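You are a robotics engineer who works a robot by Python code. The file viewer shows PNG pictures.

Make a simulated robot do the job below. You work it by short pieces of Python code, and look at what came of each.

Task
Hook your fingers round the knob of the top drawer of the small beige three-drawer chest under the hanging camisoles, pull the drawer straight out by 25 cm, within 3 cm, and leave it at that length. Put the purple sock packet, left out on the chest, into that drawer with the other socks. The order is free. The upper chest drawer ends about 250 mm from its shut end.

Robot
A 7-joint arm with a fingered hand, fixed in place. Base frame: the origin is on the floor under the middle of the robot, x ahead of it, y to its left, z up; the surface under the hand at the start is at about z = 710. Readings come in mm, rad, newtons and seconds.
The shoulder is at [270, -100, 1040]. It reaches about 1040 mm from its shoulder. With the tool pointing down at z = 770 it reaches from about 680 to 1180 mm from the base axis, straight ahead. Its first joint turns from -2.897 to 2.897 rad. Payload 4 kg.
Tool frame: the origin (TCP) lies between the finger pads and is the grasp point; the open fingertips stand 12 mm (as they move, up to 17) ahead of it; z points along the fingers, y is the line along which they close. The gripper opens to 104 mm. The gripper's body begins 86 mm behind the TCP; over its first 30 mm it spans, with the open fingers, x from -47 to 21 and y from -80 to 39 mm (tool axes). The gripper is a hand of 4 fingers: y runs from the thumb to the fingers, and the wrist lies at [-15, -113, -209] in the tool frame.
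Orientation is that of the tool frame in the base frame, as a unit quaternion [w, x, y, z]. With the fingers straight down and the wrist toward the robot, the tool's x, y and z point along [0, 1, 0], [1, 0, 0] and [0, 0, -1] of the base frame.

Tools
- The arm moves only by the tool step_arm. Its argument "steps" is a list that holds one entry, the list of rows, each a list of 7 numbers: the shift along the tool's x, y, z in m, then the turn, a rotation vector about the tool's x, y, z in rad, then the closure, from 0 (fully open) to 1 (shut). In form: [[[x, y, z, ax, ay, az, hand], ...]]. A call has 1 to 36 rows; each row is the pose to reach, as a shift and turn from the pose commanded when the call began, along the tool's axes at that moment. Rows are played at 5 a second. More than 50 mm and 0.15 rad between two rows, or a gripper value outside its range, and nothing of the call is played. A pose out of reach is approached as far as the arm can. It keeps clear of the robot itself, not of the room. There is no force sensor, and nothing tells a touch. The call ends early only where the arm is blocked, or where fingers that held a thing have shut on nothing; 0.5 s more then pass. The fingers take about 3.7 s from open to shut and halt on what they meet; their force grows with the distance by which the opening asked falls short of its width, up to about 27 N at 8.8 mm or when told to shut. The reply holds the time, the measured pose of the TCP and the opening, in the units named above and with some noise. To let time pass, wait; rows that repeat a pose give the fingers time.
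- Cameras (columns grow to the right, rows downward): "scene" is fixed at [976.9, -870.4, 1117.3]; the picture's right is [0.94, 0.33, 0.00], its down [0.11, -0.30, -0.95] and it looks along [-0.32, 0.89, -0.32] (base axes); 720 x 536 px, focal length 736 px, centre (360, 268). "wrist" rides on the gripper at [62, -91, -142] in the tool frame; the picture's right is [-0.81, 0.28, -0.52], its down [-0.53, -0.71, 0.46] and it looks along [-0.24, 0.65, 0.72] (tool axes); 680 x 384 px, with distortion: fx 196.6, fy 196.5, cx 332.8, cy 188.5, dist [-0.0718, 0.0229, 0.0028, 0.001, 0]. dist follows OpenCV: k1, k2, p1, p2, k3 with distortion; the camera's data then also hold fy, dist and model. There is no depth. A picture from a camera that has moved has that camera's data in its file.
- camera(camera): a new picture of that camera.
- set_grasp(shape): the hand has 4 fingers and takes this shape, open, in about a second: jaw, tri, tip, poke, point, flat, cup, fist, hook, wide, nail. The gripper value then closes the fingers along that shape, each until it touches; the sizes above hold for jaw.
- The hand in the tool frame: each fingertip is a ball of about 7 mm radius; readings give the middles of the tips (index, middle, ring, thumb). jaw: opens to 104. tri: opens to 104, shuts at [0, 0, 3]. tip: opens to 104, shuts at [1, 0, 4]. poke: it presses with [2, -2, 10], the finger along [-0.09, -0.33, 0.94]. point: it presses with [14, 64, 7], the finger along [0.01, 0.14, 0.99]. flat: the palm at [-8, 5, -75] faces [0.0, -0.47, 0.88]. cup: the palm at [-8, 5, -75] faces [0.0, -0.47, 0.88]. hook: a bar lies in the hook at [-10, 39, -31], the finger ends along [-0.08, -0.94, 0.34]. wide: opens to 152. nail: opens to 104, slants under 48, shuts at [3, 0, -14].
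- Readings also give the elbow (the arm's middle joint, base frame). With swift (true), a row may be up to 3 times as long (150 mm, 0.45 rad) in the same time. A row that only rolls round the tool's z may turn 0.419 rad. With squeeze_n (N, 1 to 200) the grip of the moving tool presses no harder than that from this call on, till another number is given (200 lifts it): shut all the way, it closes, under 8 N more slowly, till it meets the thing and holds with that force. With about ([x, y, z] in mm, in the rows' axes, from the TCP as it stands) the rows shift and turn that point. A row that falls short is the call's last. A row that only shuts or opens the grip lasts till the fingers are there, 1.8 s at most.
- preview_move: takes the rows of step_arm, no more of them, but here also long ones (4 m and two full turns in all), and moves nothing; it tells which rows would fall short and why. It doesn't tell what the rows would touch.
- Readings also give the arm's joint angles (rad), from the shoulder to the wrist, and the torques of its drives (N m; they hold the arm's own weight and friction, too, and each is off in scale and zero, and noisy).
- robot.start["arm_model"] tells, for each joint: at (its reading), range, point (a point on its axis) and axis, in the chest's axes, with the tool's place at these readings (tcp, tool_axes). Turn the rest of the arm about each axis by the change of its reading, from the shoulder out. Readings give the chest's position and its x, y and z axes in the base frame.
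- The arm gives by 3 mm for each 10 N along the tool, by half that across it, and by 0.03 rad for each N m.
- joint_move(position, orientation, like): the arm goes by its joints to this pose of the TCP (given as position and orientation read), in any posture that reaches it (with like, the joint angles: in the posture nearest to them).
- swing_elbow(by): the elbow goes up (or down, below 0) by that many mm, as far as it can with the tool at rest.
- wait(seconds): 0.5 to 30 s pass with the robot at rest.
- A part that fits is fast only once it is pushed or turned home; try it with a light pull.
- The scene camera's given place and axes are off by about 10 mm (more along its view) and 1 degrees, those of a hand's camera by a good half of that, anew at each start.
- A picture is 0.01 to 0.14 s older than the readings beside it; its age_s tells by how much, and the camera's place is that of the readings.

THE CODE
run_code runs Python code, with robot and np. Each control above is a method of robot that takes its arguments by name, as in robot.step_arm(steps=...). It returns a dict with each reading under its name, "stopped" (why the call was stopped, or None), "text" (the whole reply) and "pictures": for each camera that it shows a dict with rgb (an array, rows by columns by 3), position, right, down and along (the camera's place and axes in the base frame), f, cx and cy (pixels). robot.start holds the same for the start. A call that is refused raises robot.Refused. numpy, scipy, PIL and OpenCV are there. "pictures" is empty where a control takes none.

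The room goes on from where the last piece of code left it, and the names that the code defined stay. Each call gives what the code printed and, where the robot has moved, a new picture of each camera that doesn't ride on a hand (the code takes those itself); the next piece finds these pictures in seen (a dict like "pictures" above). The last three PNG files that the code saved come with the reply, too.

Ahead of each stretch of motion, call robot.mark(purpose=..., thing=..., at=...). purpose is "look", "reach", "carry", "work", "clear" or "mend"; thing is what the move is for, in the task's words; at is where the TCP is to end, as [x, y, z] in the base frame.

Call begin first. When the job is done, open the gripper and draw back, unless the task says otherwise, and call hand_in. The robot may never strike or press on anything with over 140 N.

Request:
begin()

```text
The code runs in /workdir/runs/start0.
time: 0.0
position: [737.1, 13.3, 1002.4]
orientation: [-0.001, 0.707, 0.707, -0.001]
grip_width: 103.7
shape: jaw
fingertips: [[6.2, 57.6, 3.2], [-11.0, 59.0, 4.3], [-28.0, 59.5, -0.2], [-0.7, -59.2, 2.4]]
joint angles: [-0.272, 0.091, 0.0, 2.293, -0.906, 0.208, 1.115]
joint torques: [1.12, -13.09, 0.03, -6.82, -0.01, -0.39, 0.17]
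elbow: [346.2, -77.3, 1458.0]
chest position: [271.4, -1.3, 1039.6]
chest axes: [[1.0, 0.0004, -0.0016], [-0.0004, 1.0, 0.0006], [0.0016, -0.0006, 1.0]]
at 0 s; pictures: scene
```

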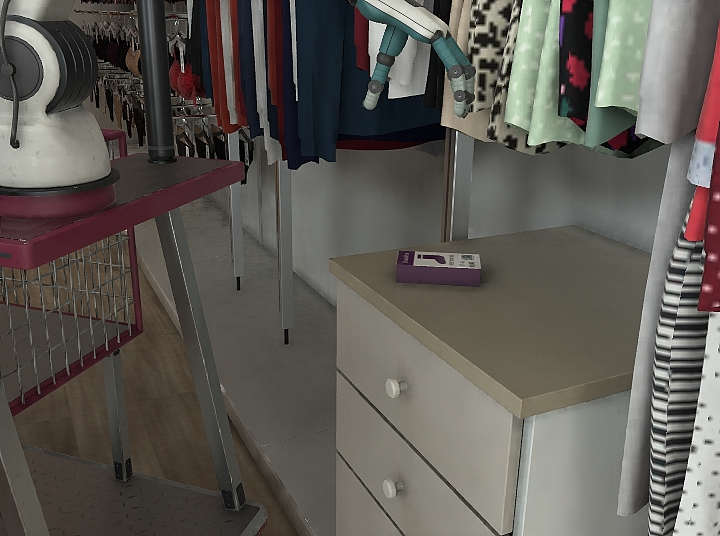

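```python
from PIL import Image
import cv2, json
print(robot.start.keys())
for k,v in robot.start.items():
    if k!='pictures': print(k, v)
s=robot.camera(camera='scene'); w=robot.camera(camera='wrist')
S=s['pictures']['scene']; W=w['pictures']['wrist']
for P in (S,W):
    print({k:v for k,v in P.items() if k!='rgb'})
Image.fromarray(S['rgb']).resize((1440,1072),Image.LANCZOS).save('s.png')
Image.fromarray(W['rgb']).resize((1360,768),Image.LANCZOS).save('w.png')
print(w['text'])
```

```text
dict_keys(['stopped', 'text', 'time', 'position', 'orientation', 'grip_width', 'shape', 'fingertips', 'joint angles', 'joint torques', 'elbow', 'chest position', 'chest axes', 'pictures', 'arm_model'])
stopped None
text time: 0.0
position: [737.1, 13.3, 1002.4]
orientation: [-0.001, 0.707, 0.707, -0.001]
grip_width: 103.7
shape: jaw
fingertips: [[6.2, 57.6, 3.2], [-11.0, 59.0, 4.3], [-28.0, 59.5, -0.2], [-0.7, -59.2, 2.4]]
joint angles: [-0.272, 0.091, 0.0, 2.293, -0.906, 0.208, 1.115]
joint torques: [1.12, -13.09, 0.03, -6.82, -0.01, -0.39, 0.17]
elbow: [346.2, -77.3, 1458.0]
chest position: [271.4, -1.3, 1039.6]
chest axes: [[1.0, 0.0004, -0.0016], [-0.0004, 1.0, 0.0006], [0.0016, -0.0006, 1.0]]
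time 0.0
position [737.1, 13.3, 1002.4]
orientation [-0.001, 0.707, 0.707, -0.001]
grip_width 103.7
shape jaw
fingertips [[6.2, 57.6, 3.2], [-11.0, 59.0, 4.3], [-28.0, 59.5, -0.2], [-0.7, -59.2, 2.4]]
joint angles [-0.272, 0.091, 0.0, 2.293, -0.906, 0.208, 1.115]
joint torques [1.12, -13.09, 0.03, -6.82, -0.01, -0.39, 0.17]
elbow [346.2, -77.3, 1458.0]
chest position [271.4, -1.3, 1039.6]
chest axes [[1.0, 0.0004, -0.0016], [-0.0004, 1.0, 0.0006], [0.0016, -0.0006, 1.0]]
arm_model {'at': [-0.27297, 0.09093, 0.0007, 2.29284, -0.90548, 0.20822, 1.11509], 'range': [[-2.86234, 2.86234], [-1.46608, 2.05949], [-2.56563, 2.56563], [0.03491, 2.56563], [-2.86234, 2.86234], [-2.00713, 2.00713], [-3.00197, 3.00197]], 'point': [[-1.4, -99.5, -142.8], [-1.6, -99.4, 1.2], [9.3, -96.2, 127.9], [73.2, -78.0, 419.9], [180.9, -47.8, 360.2], [350.4, -0.4, 174.7], [392.6, -0.4, 118.9]], 'axis': [[0.0016, -0.0006, -1.0], [-0.2697, 0.963, -0.001], [0.0859, 0.0251, 0.996], [-0.2704, 0.9627, -0.0009], [0.6629, 0.1855, -0.7253], [-0.7162, 0.4395, -0.5421], [0.6035, -0.0002, -0.7974]], 'slides': [False, False, False, False, False, False, False], 'tcp': [464.3, 14.6, -34.3], 'tool_axes': [[-0.0004, 1.0, -0.0006], [1.0, 0.0004, 0.0021], [0.0021, -0.0006, -1.0]]}
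{'position': array([ 976.9, -870.4, 1117.3]), 'right': array([0.9427, 0.3337, 0.    ]), 'down': array([ 0.1072, -0.3027, -0.947 ]), 'along': array([-0.3161,  0.8927, -0.3212]), 'f': 736.3, 'cx': 360.0, 'cy': 268.0, 'age_s': 0.03}
{'position': array([ 647.1,   75.7, 1144.4]), 'right': array([ 0.2758, -0.8112,  0.5156]), 'down': array([-0.7127, -0.5325, -0.4566]), 'along': array([ 0.645 , -0.2415, -0.725 ]), 'f': 196.6, 'cx': 332.8, 'cy': 188.5, 'fy': 196.5, 'dist': array([-0.0718,  0.0229,  0.0028,  0.001 ,  0.    ]), 'model': 'radial', 'age_s': 0.027}
taken
at 0 s; pictures: s.png, w.png
```

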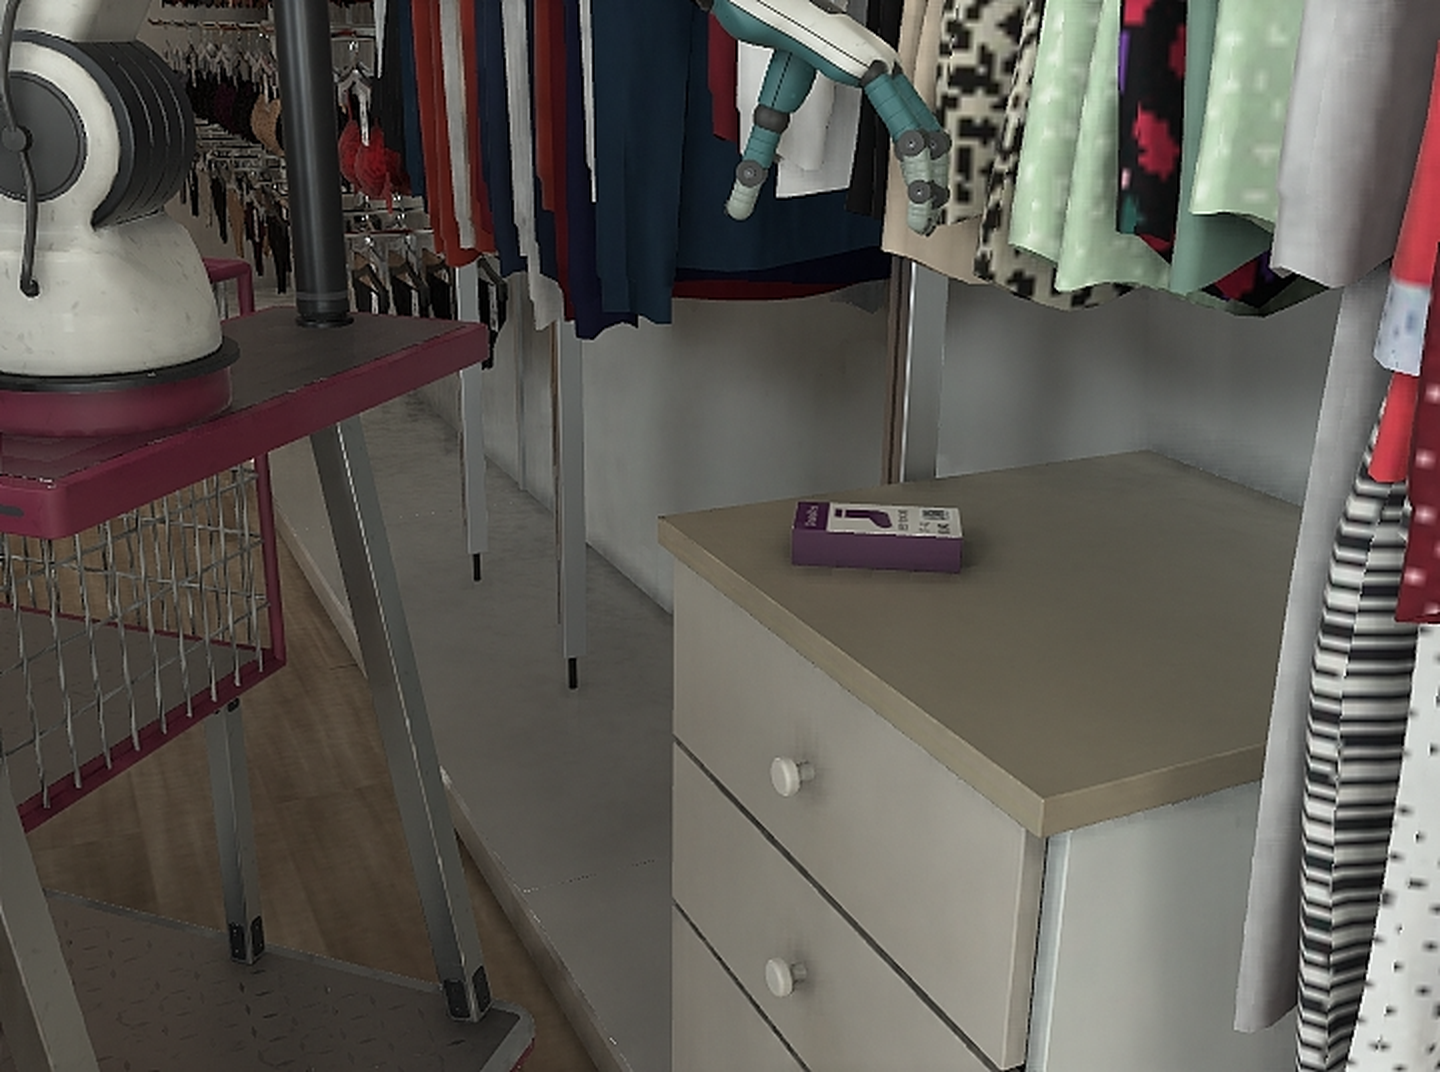

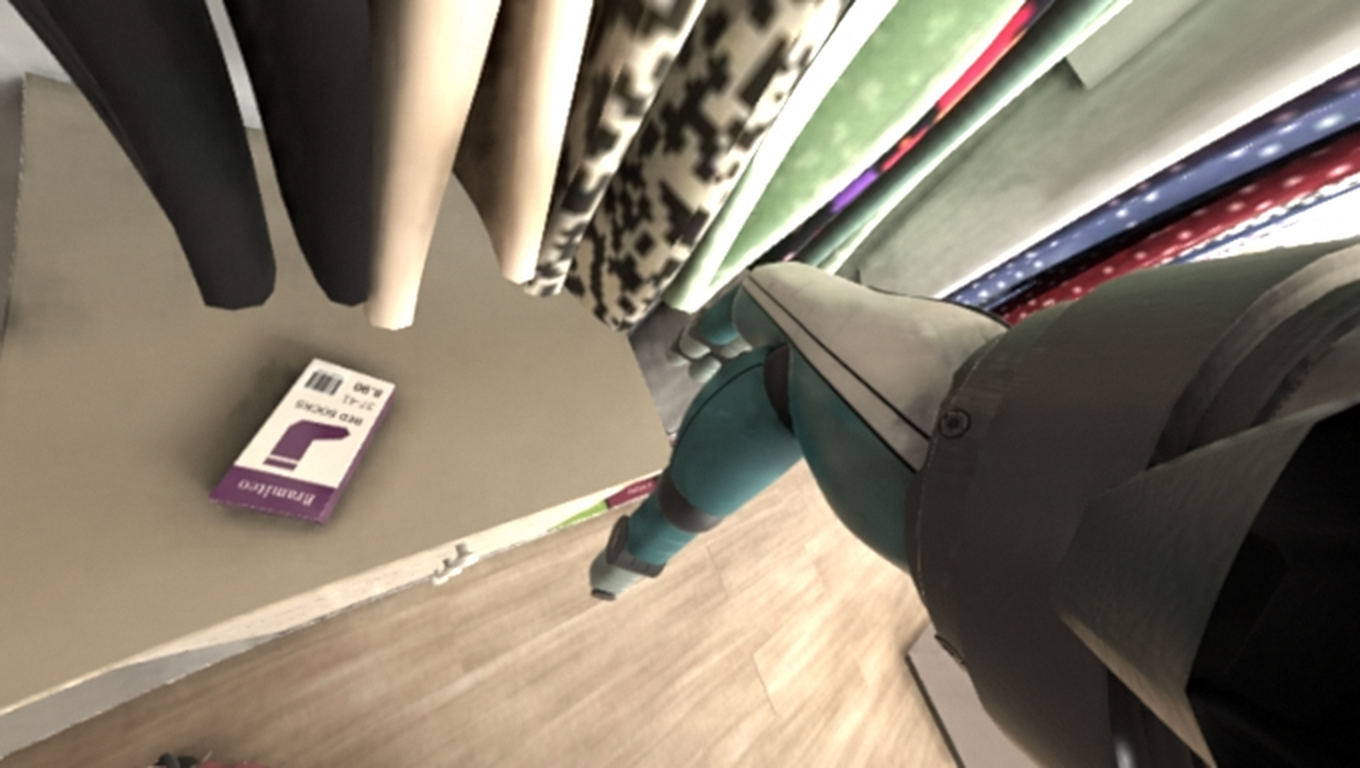

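```python
from scipy.spatial.transform import Rotation as Rot
np.set_printoptions(precision=3,suppress=True)
def ray(P,u,v):
    if 'dist' in P:
        K=np.array([[P['f'],0,P['cx']],[0,P['fy'],P['cy']],[0,0,1]])
        x,y=cv2.undistortPointsIter(np.array([[[u,v]]],float),K,np.array(P['dist']),None,None,(3,100,1e-9))[0,0]
    else:
        x,y=(u-P['cx'])/P['f'],(v-P['cy'])/P['f']
    d=x*np.array(P['right'])+y*np.array(P['down'])+np.array(P['along'])
    return np.array(P['position'],float),d/np.linalg.norm(d)
def proj(P,X):
    X=np.atleast_2d(X)-P['position']
    c=np.stack([X@P['right'],X@P['down'],X@P['along']],1)
    if 'dist' in P:
        K=np.array([[P['f'],0,P['cx']],[0,P['fy'],P['cy']],[0,0,1]])
        return cv2.projectPoints(c.astype(float),np.zeros(3),np.zeros(3),K,np.array(P['dist']))[0][:,0]
    return np.stack([P['cx']+P['f']*c[:,0]/c[:,2],P['cy']+P['f']*c[:,1]/c[:,2]],1)
def onz(P,u,v,z):
    o,d=ray(P,u,v); return o+d*(z-o[2])/d[2]
def tri(*obs):
    A=np.zeros((3,3));b=np.zeros(3);rs=[]
    for P,u,v in obs:
        o,d=ray(P,u,v);M=np.eye(3)-np.outer(d,d);A+=M;b+=M@o;rs.append((o,M))
    X=np.linalg.solve(A,b)
    return X,[round(float(np.linalg.norm(M@(X-o))),1) for o,M in rs]
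def crop(P,x0,y0,x1,y1,k,name,grid=10):
    im=Image.fromarray(P['rgb']).crop((x0,y0,x1,y1)).resize(((x1-x0)*k,(y1-y0)*k),Image.BICUBIC)
    a=np.array(im)
    if grid:
        for x in range((x0//grid+1)*grid,x1,grid):
            X=int((x-x0+0.5)*k); cv2.line(a,(X,0),(X,8),(255,255,0),1); cv2.putText(a,str(x),(X-12,20),0,0.4,(255,255,0),1)
        for y in range((y0//grid+1)*grid,y1,grid):
            Y=int((y-y0+0.5)*k); cv2.line(a,(0,Y),(8,Y),(255,255,0),1); cv2.putText(a,str(y),(10,Y+4),0,0.4,(255,255,0),1)
    Image.fromarray(a).save(name)
S0,W0=S,W
crop(S,380,235,500,300,10,'a.png')
crop(W,90,165,260,305,7,'b.png')
crop(S,365,360,425,415,14,'c.png')
```

```text
at 0 s; pictures: a.png, b.png, c.png
```

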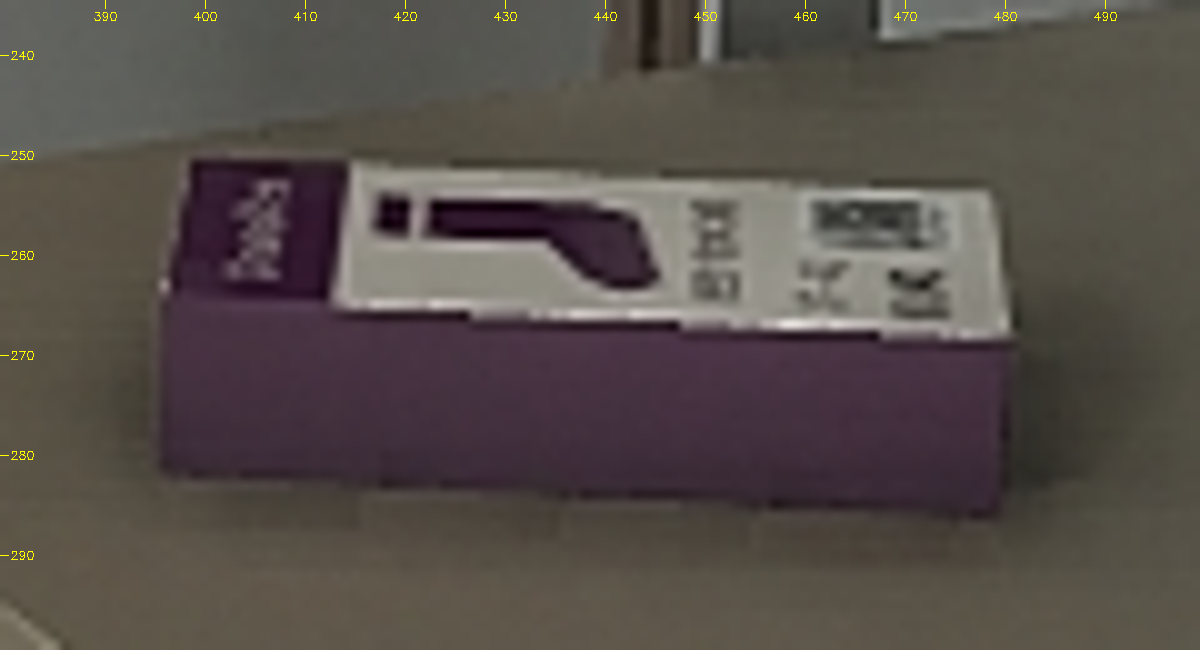

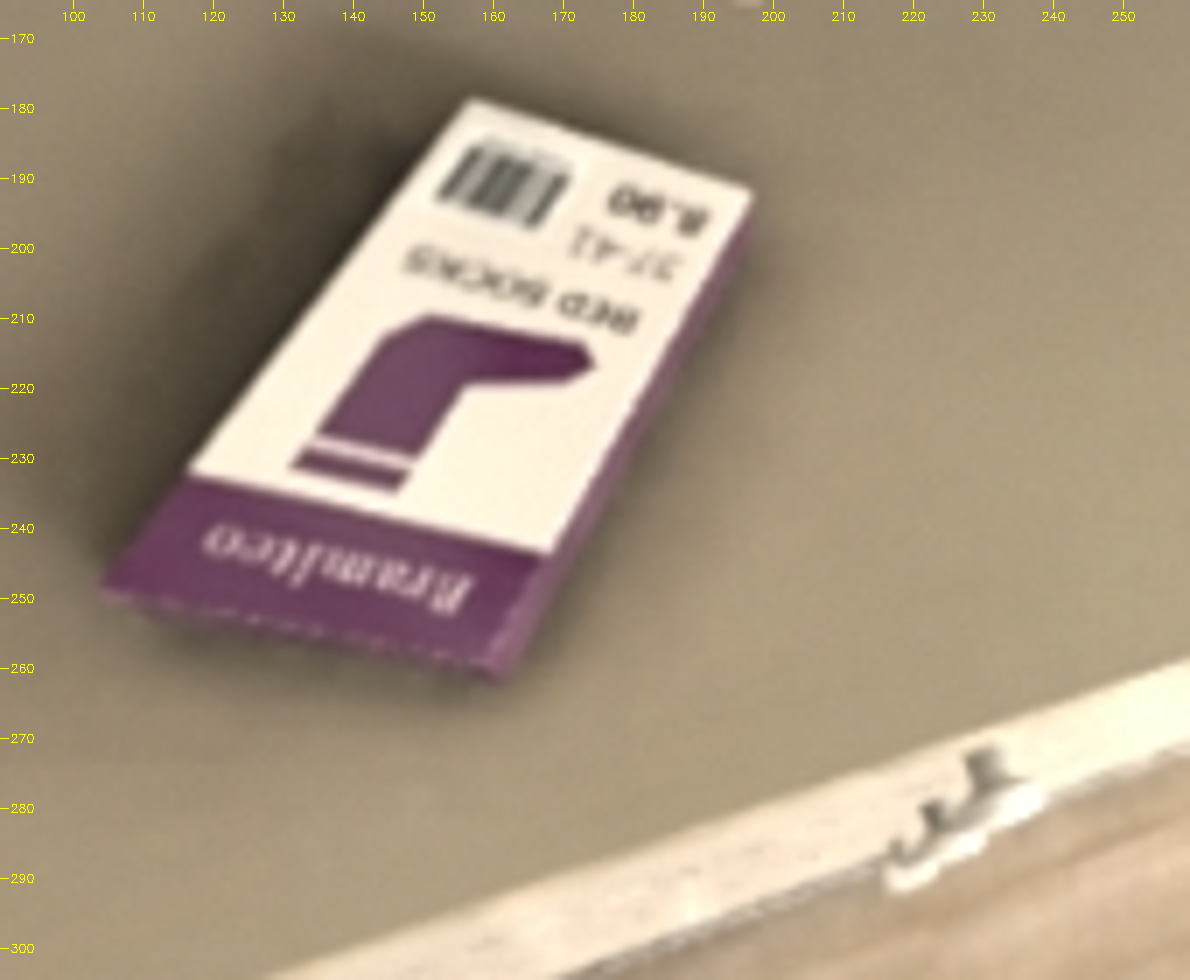

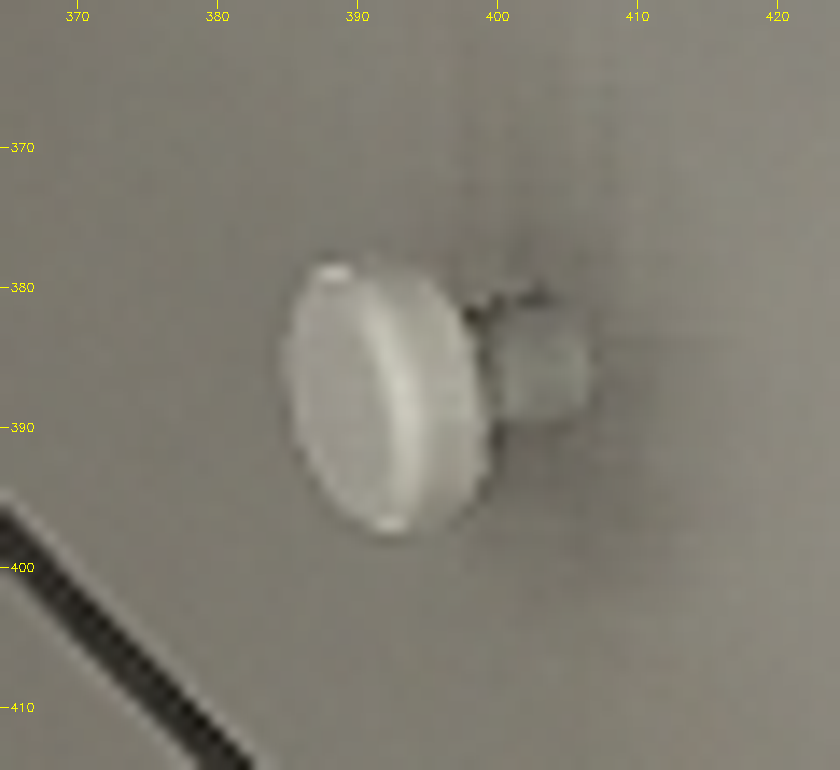

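```python
pk={'FL':((398.5,250.3),(103.8,249.2)),'FR':((396,263.7),(160,261.2)),'BR':((480.8,268.2),(197.5,191.8)),'BL':((478.3,253.7),(156.7,178.3)),
'wL':((414.5,250.8),(116.2,231.8)),'wR':((412.6,264.7),(168.3,243.7)),
'knob':((389.5,388.3),(233.5,281)),'knobbase':((403.5,385),(229.5,272)),
'backleft':((572,225),(12.5,36.5)),
'thumb':((369.5,103),(301,289))}
for k,(a,b) in pk.items():
    print(k,*tri((S,*a),(W,*b)))
for n,p in {'FL':(329.5,258.5),'FR':(522,399.5),'BL':(572,225),'Rside':(632,372),'pkFRb':(395.6,281.7),'pkBRb':(479.5,286.3)}.items():
    print(n,onz(S,*p,710))
for p in [(0,354),(130,302),(260,258),(330,235),(12.5,36.5),(0,180),(313,168)]:
    print(p,onz(W,*p,710))
st=robot.start
def pose(r):
    q=r['orientation']; return np.array(r['position'],float),Rot.from_quat([q[1],q[2],q[3],q[0]]).as_matrix()
p,R=pose(st)
tips=p+np.array(st['fingertips'])@R.T
print(tips,proj(S,tips),proj(W,tips))
crop(S,340,0,500,130,7,'a.png')
crop(S,310,230,660,536,4,'b.png',20)
crop(W,270,130,400,310,6,'c.png')
```

```text
FL [661.077 222.66  763.14 ] [5.0, 5.0]
FR [675.243 158.493 761.739] [4.0, 4.0]
BR [798.32  189.528 758.814] [2.2, 2.2]
BL [782.382 253.317 761.267] [2.5, 2.5]
wL [685.247 229.651 762.91 ] [4.4, 4.4]
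wR [700.006 166.07  760.871] [4.5, 4.5]
knob [708.134  39.593 614.023] [8.0, 8.0]
knobbase [722.455  58.121 612.743] [6.8, 6.8]
backleft [903.291 585.207 732.802] [0.1, 0.1]
thumb [ 673.455   28.035 1016.043] [1.8, 1.8]
FL [506.918 293.286 710.   ]
FR [ 902.52  -112.784  710.   ]
BL [898.881 671.301 710.   ]
Rside [1019.235    0.866  710.   ]
pkFRb [654.102 215.35  710.   ]
pkBRb [787.346 239.407 710.   ]
(0, 354) [559.735 224.866 710.   ]
(130, 302) [622.439 165.137 710.   ]
(260, 258) [761.534  24.788 710.   ]
(330, 235) [ 891.026 -108.328  710.   ]
(12.5, 36.5) [917.573 613.52  710.   ]
(0, 180) [703.813 399.17  710.   ]
(313, 168) [1059.124   13.821  710.   ]
[[ 794.691   19.5    999.037]
 [ 796.088    2.3    997.933]
 [ 796.6    -14.7   1002.432]
 [ 677.893   12.6   1000.167]] [[463.571 121.641]
 [461.676 124.446]
 [459.211 122.445]
 [370.227 117.272]] [[343.212 180.35 ]
 [355.229 188.31 ]
 [369.501 194.205]
 [312.555 295.797]]
at 0 s; pictures: a.png, b.png, c.png
```

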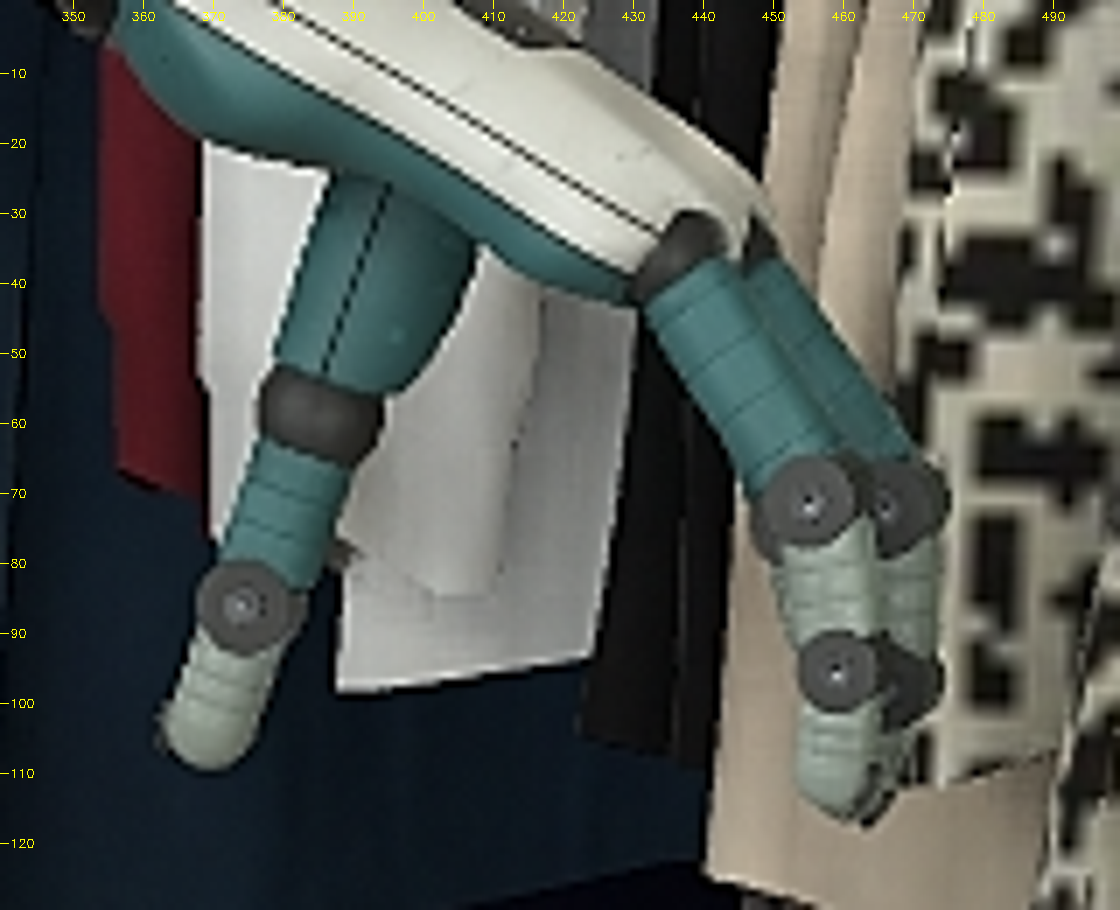

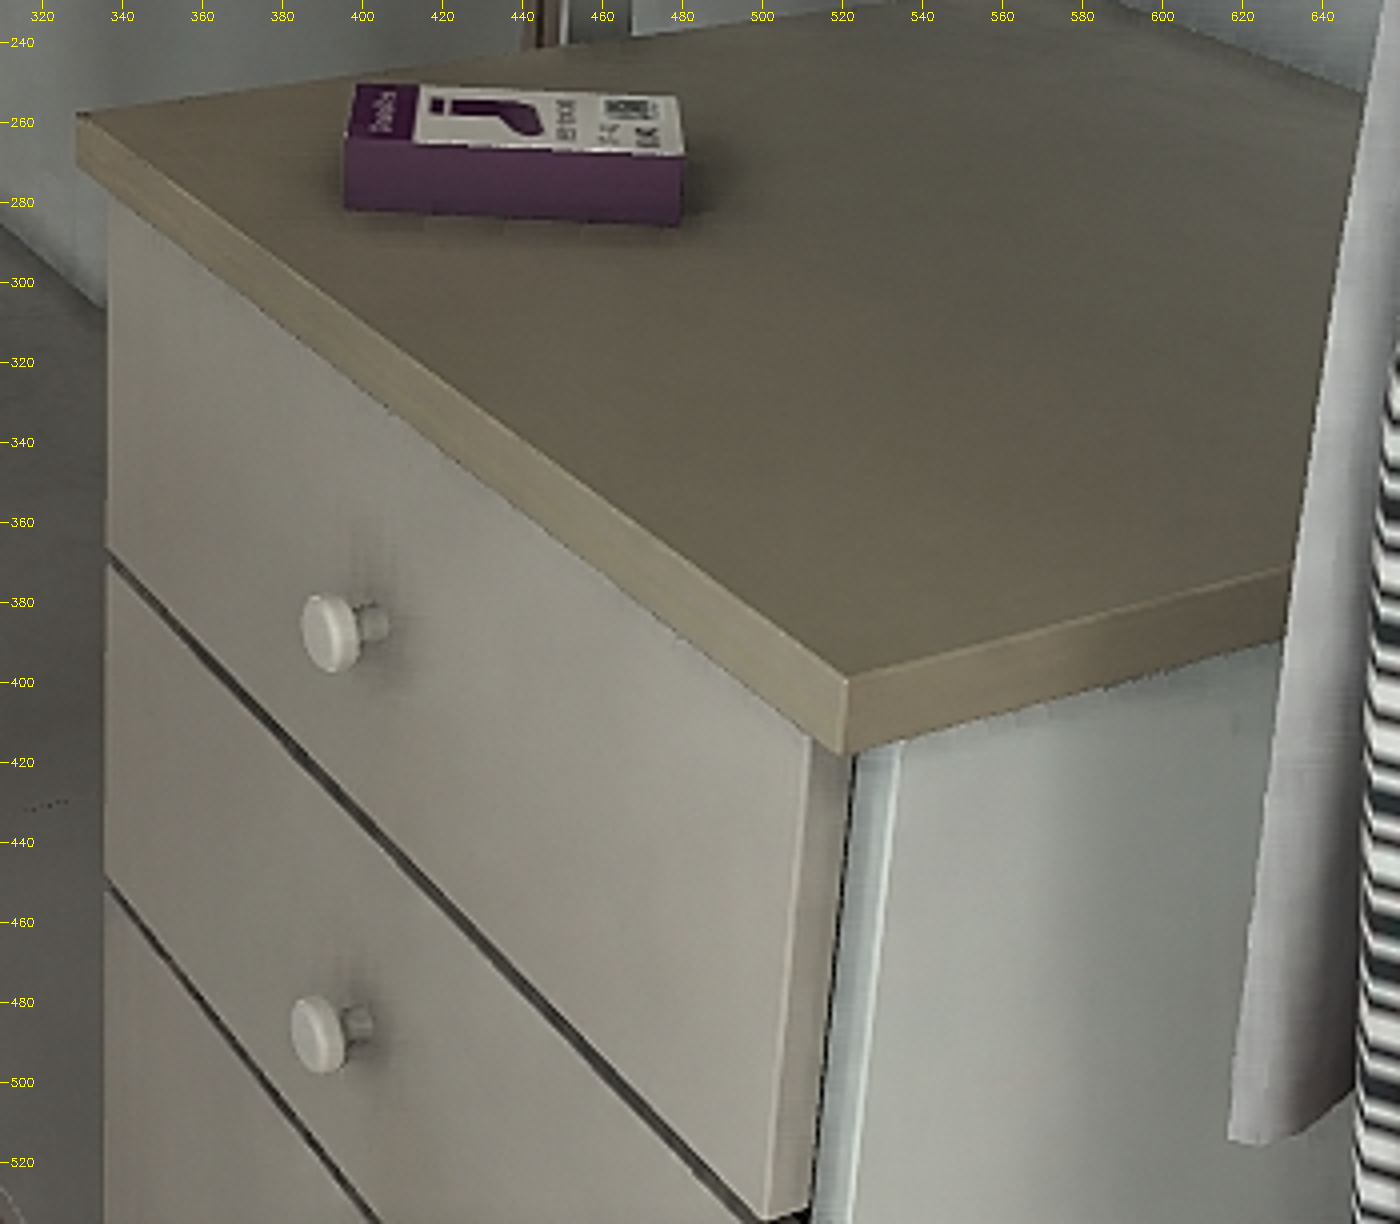

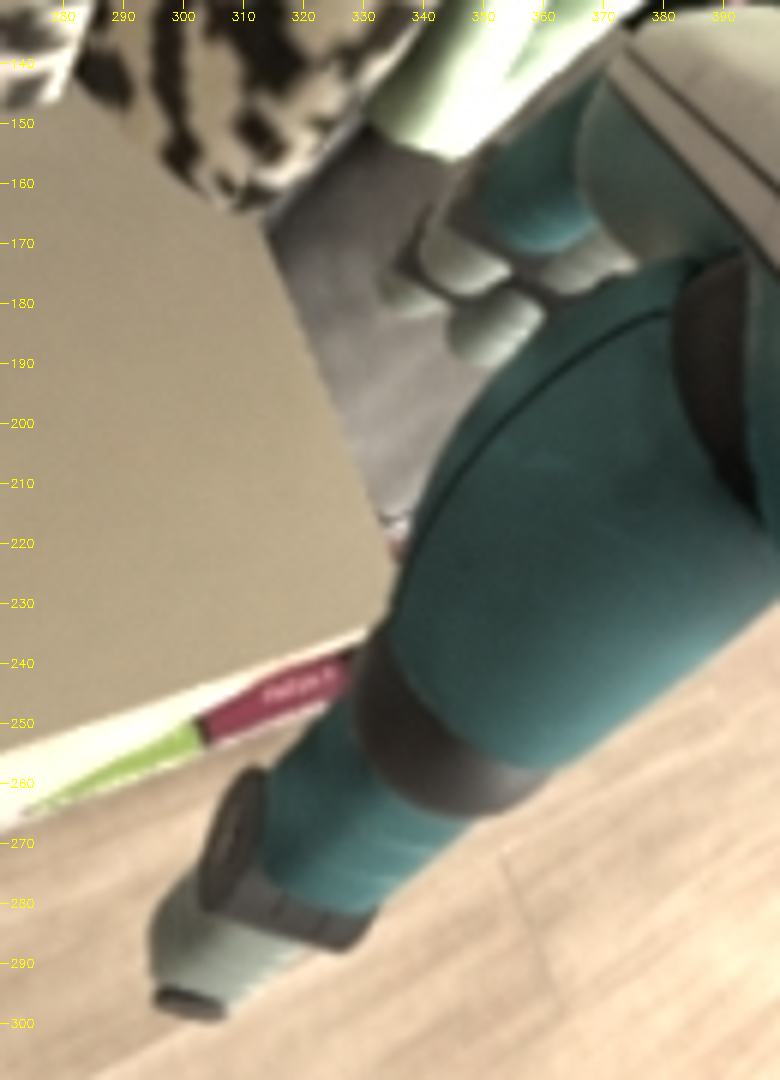

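```python
def avg(cam,n=8):
    rs=[robot.camera(camera=cam) for _ in range(n)]
    Ps=[r['pictures'][cam] for r in rs]
    P=dict(Ps[0]); P['f32']=np.mean([p['rgb'].astype(np.float32) for p in Ps],0); P['rgb']=P['f32'].round().astype(np.uint8)
    for k in ('position','right','down','along'): P[k]=np.mean([p[k] for p in Ps],0)
    print(cam,np.std([p['position'] for p in Ps],0), rs[0].keys())
    return P
S0=avg('scene');W0=avg('wrist')
crop(S0,375,370,415,405,24,'a.png',5)
crop(W0,0,0,340,384,3,'b.png',20)
crop(W0,205,262,250,298,24,'c.png',5)
```

```text
scene [0. 0. 0.] dict_keys(['stopped', 'text', 'taken', 'pictures'])
wrist [0. 0. 0.] dict_keys(['stopped', 'text', 'taken', 'pictures'])
at 0 s; pictures: a.png, b.png, c.png
```

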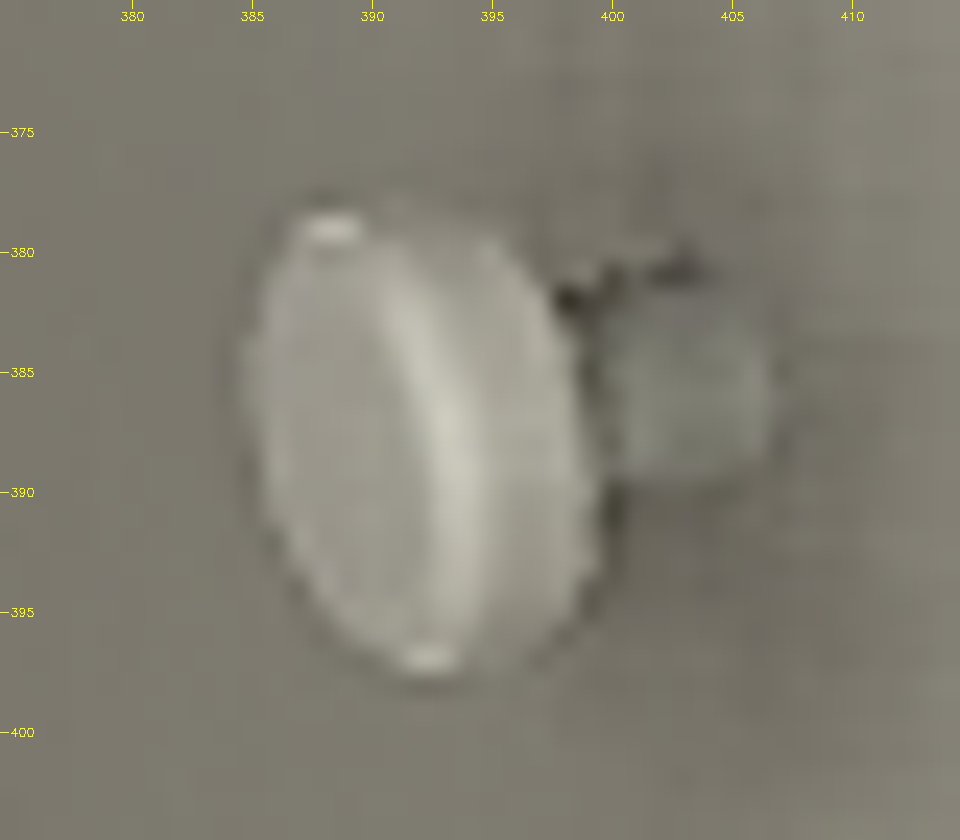

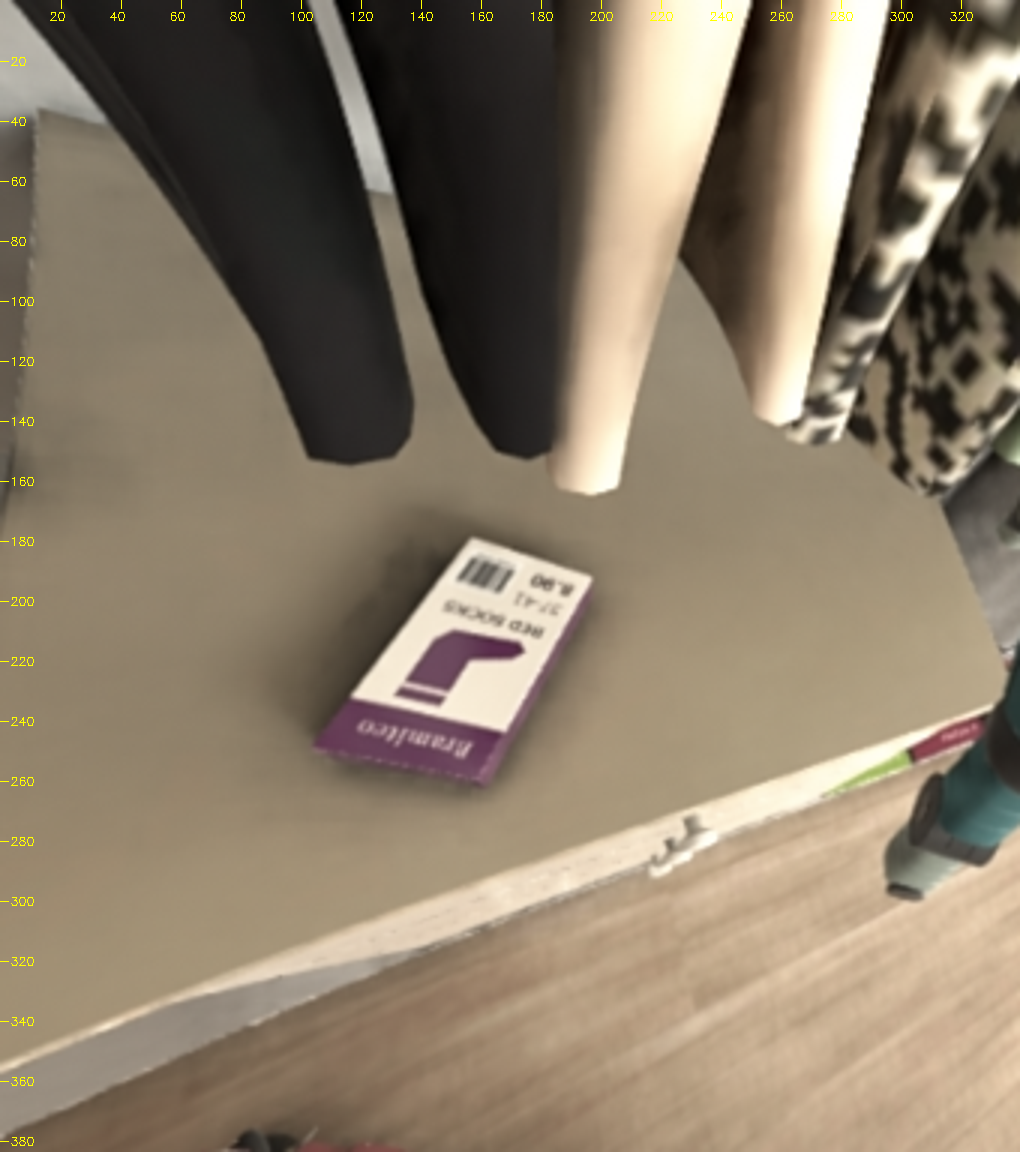

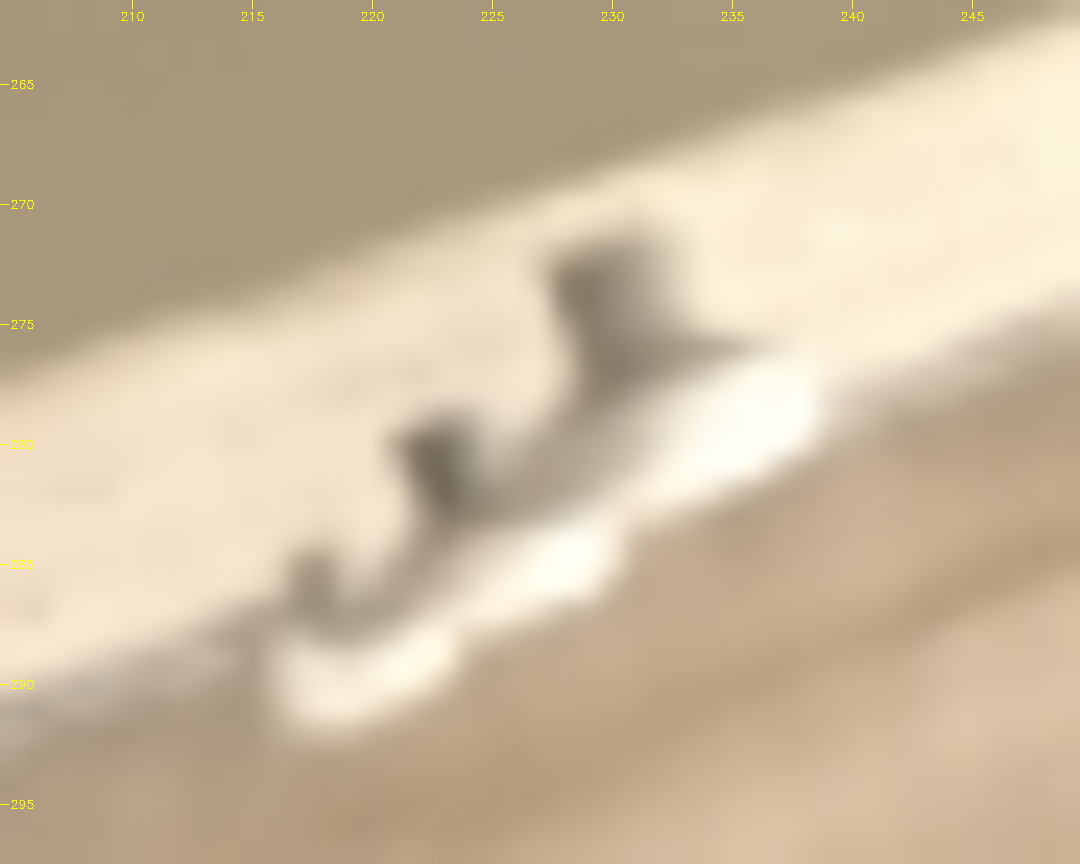

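```python
from scipy.optimize import least_squares
from scipy.ndimage import map_coordinates, gaussian_filter1d
def edge(P,pts,n=8,h=3.0):
    g=P['f32'] if 'f32' in P else P['rgb'].astype(np.float32)
    out=[]
    for a,b in zip(pts[:-1],pts[1:]):
        a=np.array(a,float);b=np.array(b,float);t=(b-a)/np.linalg.norm(b-a);nn=np.array([-t[1],t[0]])
        for s in (np.arange(n)+.5)/n:
            c=a+(b-a)*s; ds=np.arange(-h-1,h+1.01,.1)
            pr=np.array([np.mean([map_coordinates(g[...,ch],[c[1]+t[1]*k+nn[1]*ds,c[0]+t[0]*k+nn[0]*ds],order=1,mode='nearest') for k in (-2,-1,0,1,2)],0) for ch in range(3)])
            gr=np.linalg.norm(gaussian_filter1d(pr,6,axis=1,order=1),axis=0)[10:-10]
            out.append(c+nn*ds[10:-10][gr.argmax()])
    return np.array(out)
par0=dict(ox=700,oy=80,oz=715,psi=0.775,Wd=560,D=500,T=20,af=5,wf=270,zk=-105,Lk=28,pitch=165,
 px=729,py=206,pyaw=.24,pL=126,pW=66,pH=28,
 s0=0,s1=0,s2=0,s3=0,s4=0,s5=0,w0=0,w1=0,w2=0,w3=0,w4=0,w5=0,out=250)
prior=dict(oz=(710,8),s0=(0,7),s1=(0,7),s2=(0,14),s3=(0,.012),s4=(0,.012),s5=(0,.012),w0=(0,4),w1=(0,4),w2=(0,7),w3=(0,.007),w4=(0,.007),w5=(0,.007),out=(250,100))
def corr(P,q):
    k='w' if 'dist' in P else 's'
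    M=np.stack([P['right'],P['down'],P['along']],1)
    Q=dict(P); Q['position']=P['position']+M@np.array([q[k+str(i)] for i in range(3)])
    M2=M@Rot.from_rotvec([q[k+str(i)] for i in (3,4,5)]).as_matrix()
    Q['right'],Q['down'],Q['along']=M2.T; return Q
def CH(q,a,b,c):
    n=np.array([np.cos(q['psi']),np.sin(q['psi']),0]);l=np.array([-n[1],n[0],0])
    return np.array([q['ox'],q['oy'],q['oz']+c])+a*n+b*l
def PK(q,a,b,c):
    n=np.array([np.cos(q['pyaw']),np.sin(q['pyaw']),0]);l=np.array([-n[1],n[0],0])
    return np.array([q['px'],q['py'],q['oz']+c*q['pH']])+a*n*q['pL']/2+b*l*q['pW']/2
PT={'FL':lambda q:PK(q,-1,1,1),'FR':lambda q:PK(q,-1,-1,1),'BR':lambda q:PK(q,1,-1,1),'BL':lambda q:PK(q,1,1,1),'FRb':lambda q:PK(q,-1,-1,0),'BRb':lambda q:PK(q,1,-1,0),'FLb':lambda q:PK(q,-1,1,0),'BLb':lambda q:PK(q,1,1,0),
'cFL':lambda q:CH(q,0,q['Wd']/2,0),'cFR':lambda q:CH(q,0,-q['Wd']/2,0),'cBL':lambda q:CH(q,q['D'],q['Wd']/2,0),'cBR':lambda q:CH(q,q['D'],-q['Wd']/2,0),
'cFLb':lambda q:CH(q,0,q['Wd']/2,-q['T']),'cFRb':lambda q:CH(q,0,-q['Wd']/2,-q['T']),'cBRb':lambda q:CH(q,q['D'],-q['Wd']/2,-q['T']),
'dL0':lambda q:CH(q,q['af'],q['wf'],0),'dL1':lambda q:CH(q,q['af'],q['wf'],q['zk']-q['pitch']/2),'dL2':lambda q:CH(q,q['af'],q['wf'],q['zk']-1.5*q['pitch']),
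'dR0':lambda q:CH(q,q['af'],-q['wf'],0),'dR1':lambda q:CH(q,q['af'],-q['wf'],q['zk']-q['pitch']/2),'dR2':lambda q:CH(q,q['af'],-q['wf'],q['zk']-1.5*q['pitch'])}
for i in range(3):
    PT['k%d'%i]=lambda q,i=i:CH(q,q['af']-q['Lk'],0,q['zk']-i*q['pitch'])
    PT['kb%d'%i]=lambda q,i=i:CH(q,q['af'],0,q['zk']-i*q['pitch'])
CAM={'S0':S0,'W0':W0}
pobs=[];lobs=[]
for k in ('FL','FR','BR','BL'):
    pobs+=[('S0',k,pk[k][0],.6),('W0',k,pk[k][1],.6)]
pobs+=[('S0','FRb',(395.6,281.7),.6),('S0','BRb',(479.5,286.3),.6),('S0','cFL',(329,258),.7),('S0','cFR',(521.5,399.3),.7),('S0','cFRb',(520,418),.7),('S0','cBL',(573,225),1.),('W0','cBL',(12.3,35.7),1.),
('S0','k0',(389.3,388.2),.6),('S0','kb0',(404.3,384.8),.7),('S0','k1',(386.5,488.3),1.),('W0','k0',(233.5,282),.7),('W0','kb0',(230,271.6),.7),('W0','kb1',(222.7,279.2),.7),('W0','kb2',(217.5,284.6),.7),
('S0',tips[3],(369.3,104.5),1.),('W0',tips[3],(303,289.5),2.),('S0',tips[2],(458.5,110),1.5),('W0',tips[1],(349.5,184.5),1.5),('W0',tips[0],(338,176.5),1.5)]
def addline(c,a,b,pts,n=8,sig=1.,h=3):
    e=edge(CAM[c],pts,n,h)
    P=CAM[c];M=np.stack([P['right'],P['down'],P['along']],1)
    lobs.append((c,a,b,np.array([np.linalg.solve(M,ray(P,*x)[1]) for x in e]),sig))
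addline('S0','cFL','cFR',[(335,262.5),(515,394.5)],h=2)
addline('S0','cFL','cBL',[(335,257),(570,225.5)],h=2)
addline('S0','cFR','cBR',[(525,398.5),(628,373)],h=2)
addline('S0','cFRb','cBRb',[(538,413.5),(628,390)],h=2)
addline('S0','cBL','cBR',[(578,227),(648,252)],h=2)
addline('S0','dL0','dL1',[(336.3,285),(335.3,530)],h=2)
addline('W0','cFL','cFR',[(4,352.5),(60,329),(130,302),(220,271.7),(260,258),(328,235)],n=3,h=2.5)
addline('W0','cFR','cBR',[(314,171),(331,212)],n=5)
addline('W0','cFL','cBL',[(11.8,42),(9,100),(5,150)],n=3)
addline('W0','cBL','cBR',[(15,36.5),(31,40)],n=2)
def addpts(c,a,b,e,sig=1.):
    P=CAM[c];M=np.stack([P['right'],P['down'],P['along']],1)
    lobs.append((c,a,b,np.array([np.linalg.solve(M,ray(P,*x)[1]) for x in e]),sig))
def dark(P,a,b,n=8):
    g=P['f32'].mean(2);out=[]
    for s in np.linspace(.05,.95,n):
        c=np.array(a)*(1-s)+np.array(b)*s;x=int(round(c[0]));ys=np.arange(int(c[1])-7,int(c[1])+8)
        w=np.clip(np.median(g[ys,x])-g[ys,x]-15,0,None);out.append((x,(w*ys).sum()/w.sum()))
    return out
addpts('S0','dL1','dR1',dark(S0,(336,368),(498,535)),.7)
addpts('S0','dL2','dR2',dark(S0,(336,451),(403,535)),.7)
addpts('S0','dR0','dR1',[(511.5,416),(500.8,531)],1.)
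def fit(par,verbose=True):
    keys=list(par)
    def res(x,det=False):
        q=dict(zip(keys,x));C={k:corr(P,q) for k,P in CAM.items()};r=[];D=[]
        for c,k,uv,sig in pobs:
            X=PT[k](q) if isinstance(k,str) else k
            e=proj(C[c],X)[0]-uv;r+=list(e/sig);D.append((c,k if isinstance(k,str) else 'tip',e.round(1)))
        for c,a,b,ds,sig in lobs:
            P=C[c];M=np.stack([P['right'],P['down'],P['along']],1)
            nn=np.cross(PT[a](q)-P['position'],PT[b](q)-P['position']);nn/=np.linalg.norm(nn)
            e=ds@M.T@nn*P['f'];r+=list(e/sig);D.append((c,a+'-'+b,e.round(1)))
        for k,(m,s) in prior.items(): r.append((q[k]-m)/s)
        return D if det else np.array(r)
    so=least_squares(res,[par[k] for k in keys],x_scale='jac',loss='soft_l1',f_scale=1.5)
    sd=np.sqrt(np.diag(np.linalg.pinv(so.jac.T@so.jac)))
    if verbose:
        for d in res(so.x,True): print(*d)
    print({k:(round(float(v),3),round(float(s),3)) for k,v,s in zip(keys,so.x,sd)})
    return dict(zip(keys,so.x))
Q=fit(par0)
print(PT['k0'](Q),PT['kb0'](Q))
```

```text
Traceback (most recent call last):
  File "code5", line 70, in <module>
    addpts('S0','dL2','dR2',dark(S0,(336,451),(403,535)),.7)
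                            ~~~~^^^^^^^^^^^^^^^^^^^^^^^^
  File "code5", line 67, in dark
    w=np.clip(np.median(g[ys,x])-g[ys,x]-15,0,None);out.append((x,(w*ys).sum()/w.sum()))
                        ~^^^^^^
IndexError: index 536 is out of bounds for axis 0 with size 536
at 0 s; pictures: none, as the robot has not moved
```

```python
addpts('S0','dL2','dR2',dark(S0,(336,451),(396,526)),.7)
addpts('S0','dR0','dR1',[(511.5,416),(500.8,531)],1.)
def fit(par,verbose=True):
    keys=list(par)
    def res(x,det=False):
        q=dict(zip(keys,x));C={k:corr(P,q) for k,P in CAM.items()};r=[];D=[]
        for c,k,uv,sig in pobs:
            X=PT[k](q) if isinstance(k,str) else k
            e=proj(C[c],X)[0]-uv;r+=list(e/sig);D.append((c,k if isinstance(k,str) else 'tip',e.round(1)))
        for c,a,b,ds,sig in lobs:
            P=C[c];M=np.stack([P['right'],P['down'],P['along']],1)
            nn=np.cross(PT[a](q)-P['position'],PT[b](q)-P['position']);nn/=np.linalg.norm(nn)
            e=ds@M.T@nn*P['f'];r+=list(e/sig);D.append((c,a+'-'+b,e.round(1)))
        for k,(m,s) in prior.items(): r.append((q[k]-m)/s)
        return D if det else np.array(r)
    so=least_squares(res,[par[k] for k in keys],x_scale='jac',loss='soft_l1',f_scale=1.5)
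    sd=np.sqrt(np.diag(np.linalg.pinv(so.jac.T@so.jac)))
    if verbose:
        for d in res(so.x,True): print(*d)
    print({k:(round(float(v),3),round(float(s),3)) for k,v,s in zip(keys,so.x,sd)})
    return dict(zip(keys,so.x))
Q=fit(par0)
print(PT['k0'](Q),PT['kb0'](Q))
```

```text
S0 FL [-0.1 -0.1]
W0 FL [-0.3  0.2]
S0 FR [-0.   0.3]
W0 FR [-0.  -1.5]
S0 BR [ 0.  -0.3]
W0 BR [-0.1  0.2]
S0 BL [0.3 0. ]
W0 BL [0.2 0.5]
S0 FRb [-0.2  0.6]
S0 BRb [0. 0.]
S0 cFL [ 0.5 -0.5]
S0 cFR [-0.  0.]
S0 cFRb [-0.4  0.7]
S0 cBL [-0.  -0.8]
W0 cBL [-0.2 -0.6]
S0 k0 [0.2 0.5]
S0 kb0 [-0.   0.5]
S0 k1 [0. 0.]
W0 k0 [-0.8  0.3]
W0 kb0 [0.3 0.6]
W0 kb1 [0.5 0.2]
W0 kb2 [ 1.2 -0.5]
S0 tip [-0.9 -0.4]
W0 tip [ 1.6 -2.5]
S0 tip [-0.   0.2]
W0 tip [-0.3  0.5]
W0 tip [-0.6  0.6]
S0 cFL-cFR [ 0.2  0.3  0.2  0.2  0.2  0.1 -0.   0. ]
S0 cFL-cBL [ 0.   0.1 -0.1 -0.3  0.   0.  -0.1  0.1]
S0 cFR-cBR [-0.4 -0.4 -0.4 -0.5 -0.7  0.9  0.6  0.6]
S0 cFRb-cBRb [ 0.1 -0.   0.1  0.2  0.7  0.4 -0.   0.1]
S0 cBL-cBR [-0.2 -0.1 -0.   0.  -0.2 -0.2 -0.2 -0.3]
S0 dL0-dL1 [-0.2 -0.3  0.1  0.1  0.2 -1.5  0.2  0.1]
W0 cFL-cFR [ 1.3  0.2 -0.   0.  -0.1 -0.   0.2  0.1 -0.2 -0.5 -0.4 -0.5 -0.7 -0.5
  1.1]
W0 cFR-cBR [-0.1 -0.  -0.1  0.1 -0.1]
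W0 cFL-cBL [-0.2 -0.1 -0.1 -0.1  0.3 -0.1]
W0 cBL-cBR [-0.1 -0.1]
S0 dL1-dR1 [0.5 0.6 0.4 0.4 0.2 0.3 0.2 0.1]
S0 dL2-dR2 [-0.  -0.1 -0.1 -0.2 -0.2 -0.1 -0.4 -0.2]
S0 dR0-dR1 [-0.2 -0.2]
{'ox': (724.423, 1.515), 'oy': (45.699, 2.027), 'oz': (715.135, 3.458), 'psi': (0.783, 0.006), 'Wd': (524.604, 5.82), 'D': (523.78, 6.214), 'T': (23.897, 0.728), 'af': (3.912, 0.872), 'wf': (242.887, 2.949), 'zk': (-113.372, 1.563), 'Lk': (23.973, 0.913), 'pitch': (167.95, 2.154), 'px': (731.941, 1.695), 'py': (205.982, 2.681), 'pyaw': (0.235, 0.008), 'pL': (128.169, 1.51), 'pW': (69.036, 1.097), 'pH': (29.7, 0.827), 's0': (-1.204, 4.803), 's1': (4.355, 2.822), 's2': (9.564, 9.99), 's3': (-0.011, 0.002), 's4': (0.007, 0.005), 's5': (-0.012, 0.003), 'w0': (5.155, 1.332), 'w1': (3.499, 1.375), 'w2': (-5.042, 2.665), 'w3': (-0.002, 0.004), 'w4': (0.005, 0.005), 'w5': (-0.008, 0.005), 'out': (250.0, 100.0)}
[710.206  31.546 601.762] [727.196  48.459 601.762]
at 0 s; pictures: none, as the robot has not moved
```

```python
robot.mark(purpose='reach',thing='knob of the top drawer',at=[710,32,590])
r=robot.set_grasp(shape='hook');print(r['text'])
S1=avg('scene',4);W1=avg('wrist',4);r1=r
crop(S1,340,0,500,130,7,'a.png')
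crop(W1,150,60,480,330,4,'b.png',20)
```

```text
time: 1.6
position: [736.9, 13.0, 1002.0]
orientation: [-0.001, 0.707, 0.707, 0.0]
grip_width: 40.0
shape: hook
fingertips: [[7.6, 33.9, -16.1], [-11.4, 39.0, -8.3], [-28.0, 33.8, -13.5], [48.9, 48.9, -42.2]]
joint angles: [-0.272, 0.091, 0.002, 2.293, -0.904, 0.208, 1.114]
joint torques: [0.91, -13.25, -0.14, -6.83, -0.03, -0.39, 0.21]
elbow: [348.2, -78.2, 1461.4]
chest position: [271.4, -1.4, 1039.6]
chest axes: [[1.0, 0.0, -0.0016], [0.0, 1.0, 0.0006], [0.0016, -0.0006, 1.0]]
scene [0. 0. 0.] dict_keys(['stopped', 'text', 'taken', 'pictures'])
wrist [0. 0. 0.] dict_keys(['stopped', 'text', 'taken', 'pictures'])
at 2 s; pictures: scene, a.png, b.png
```

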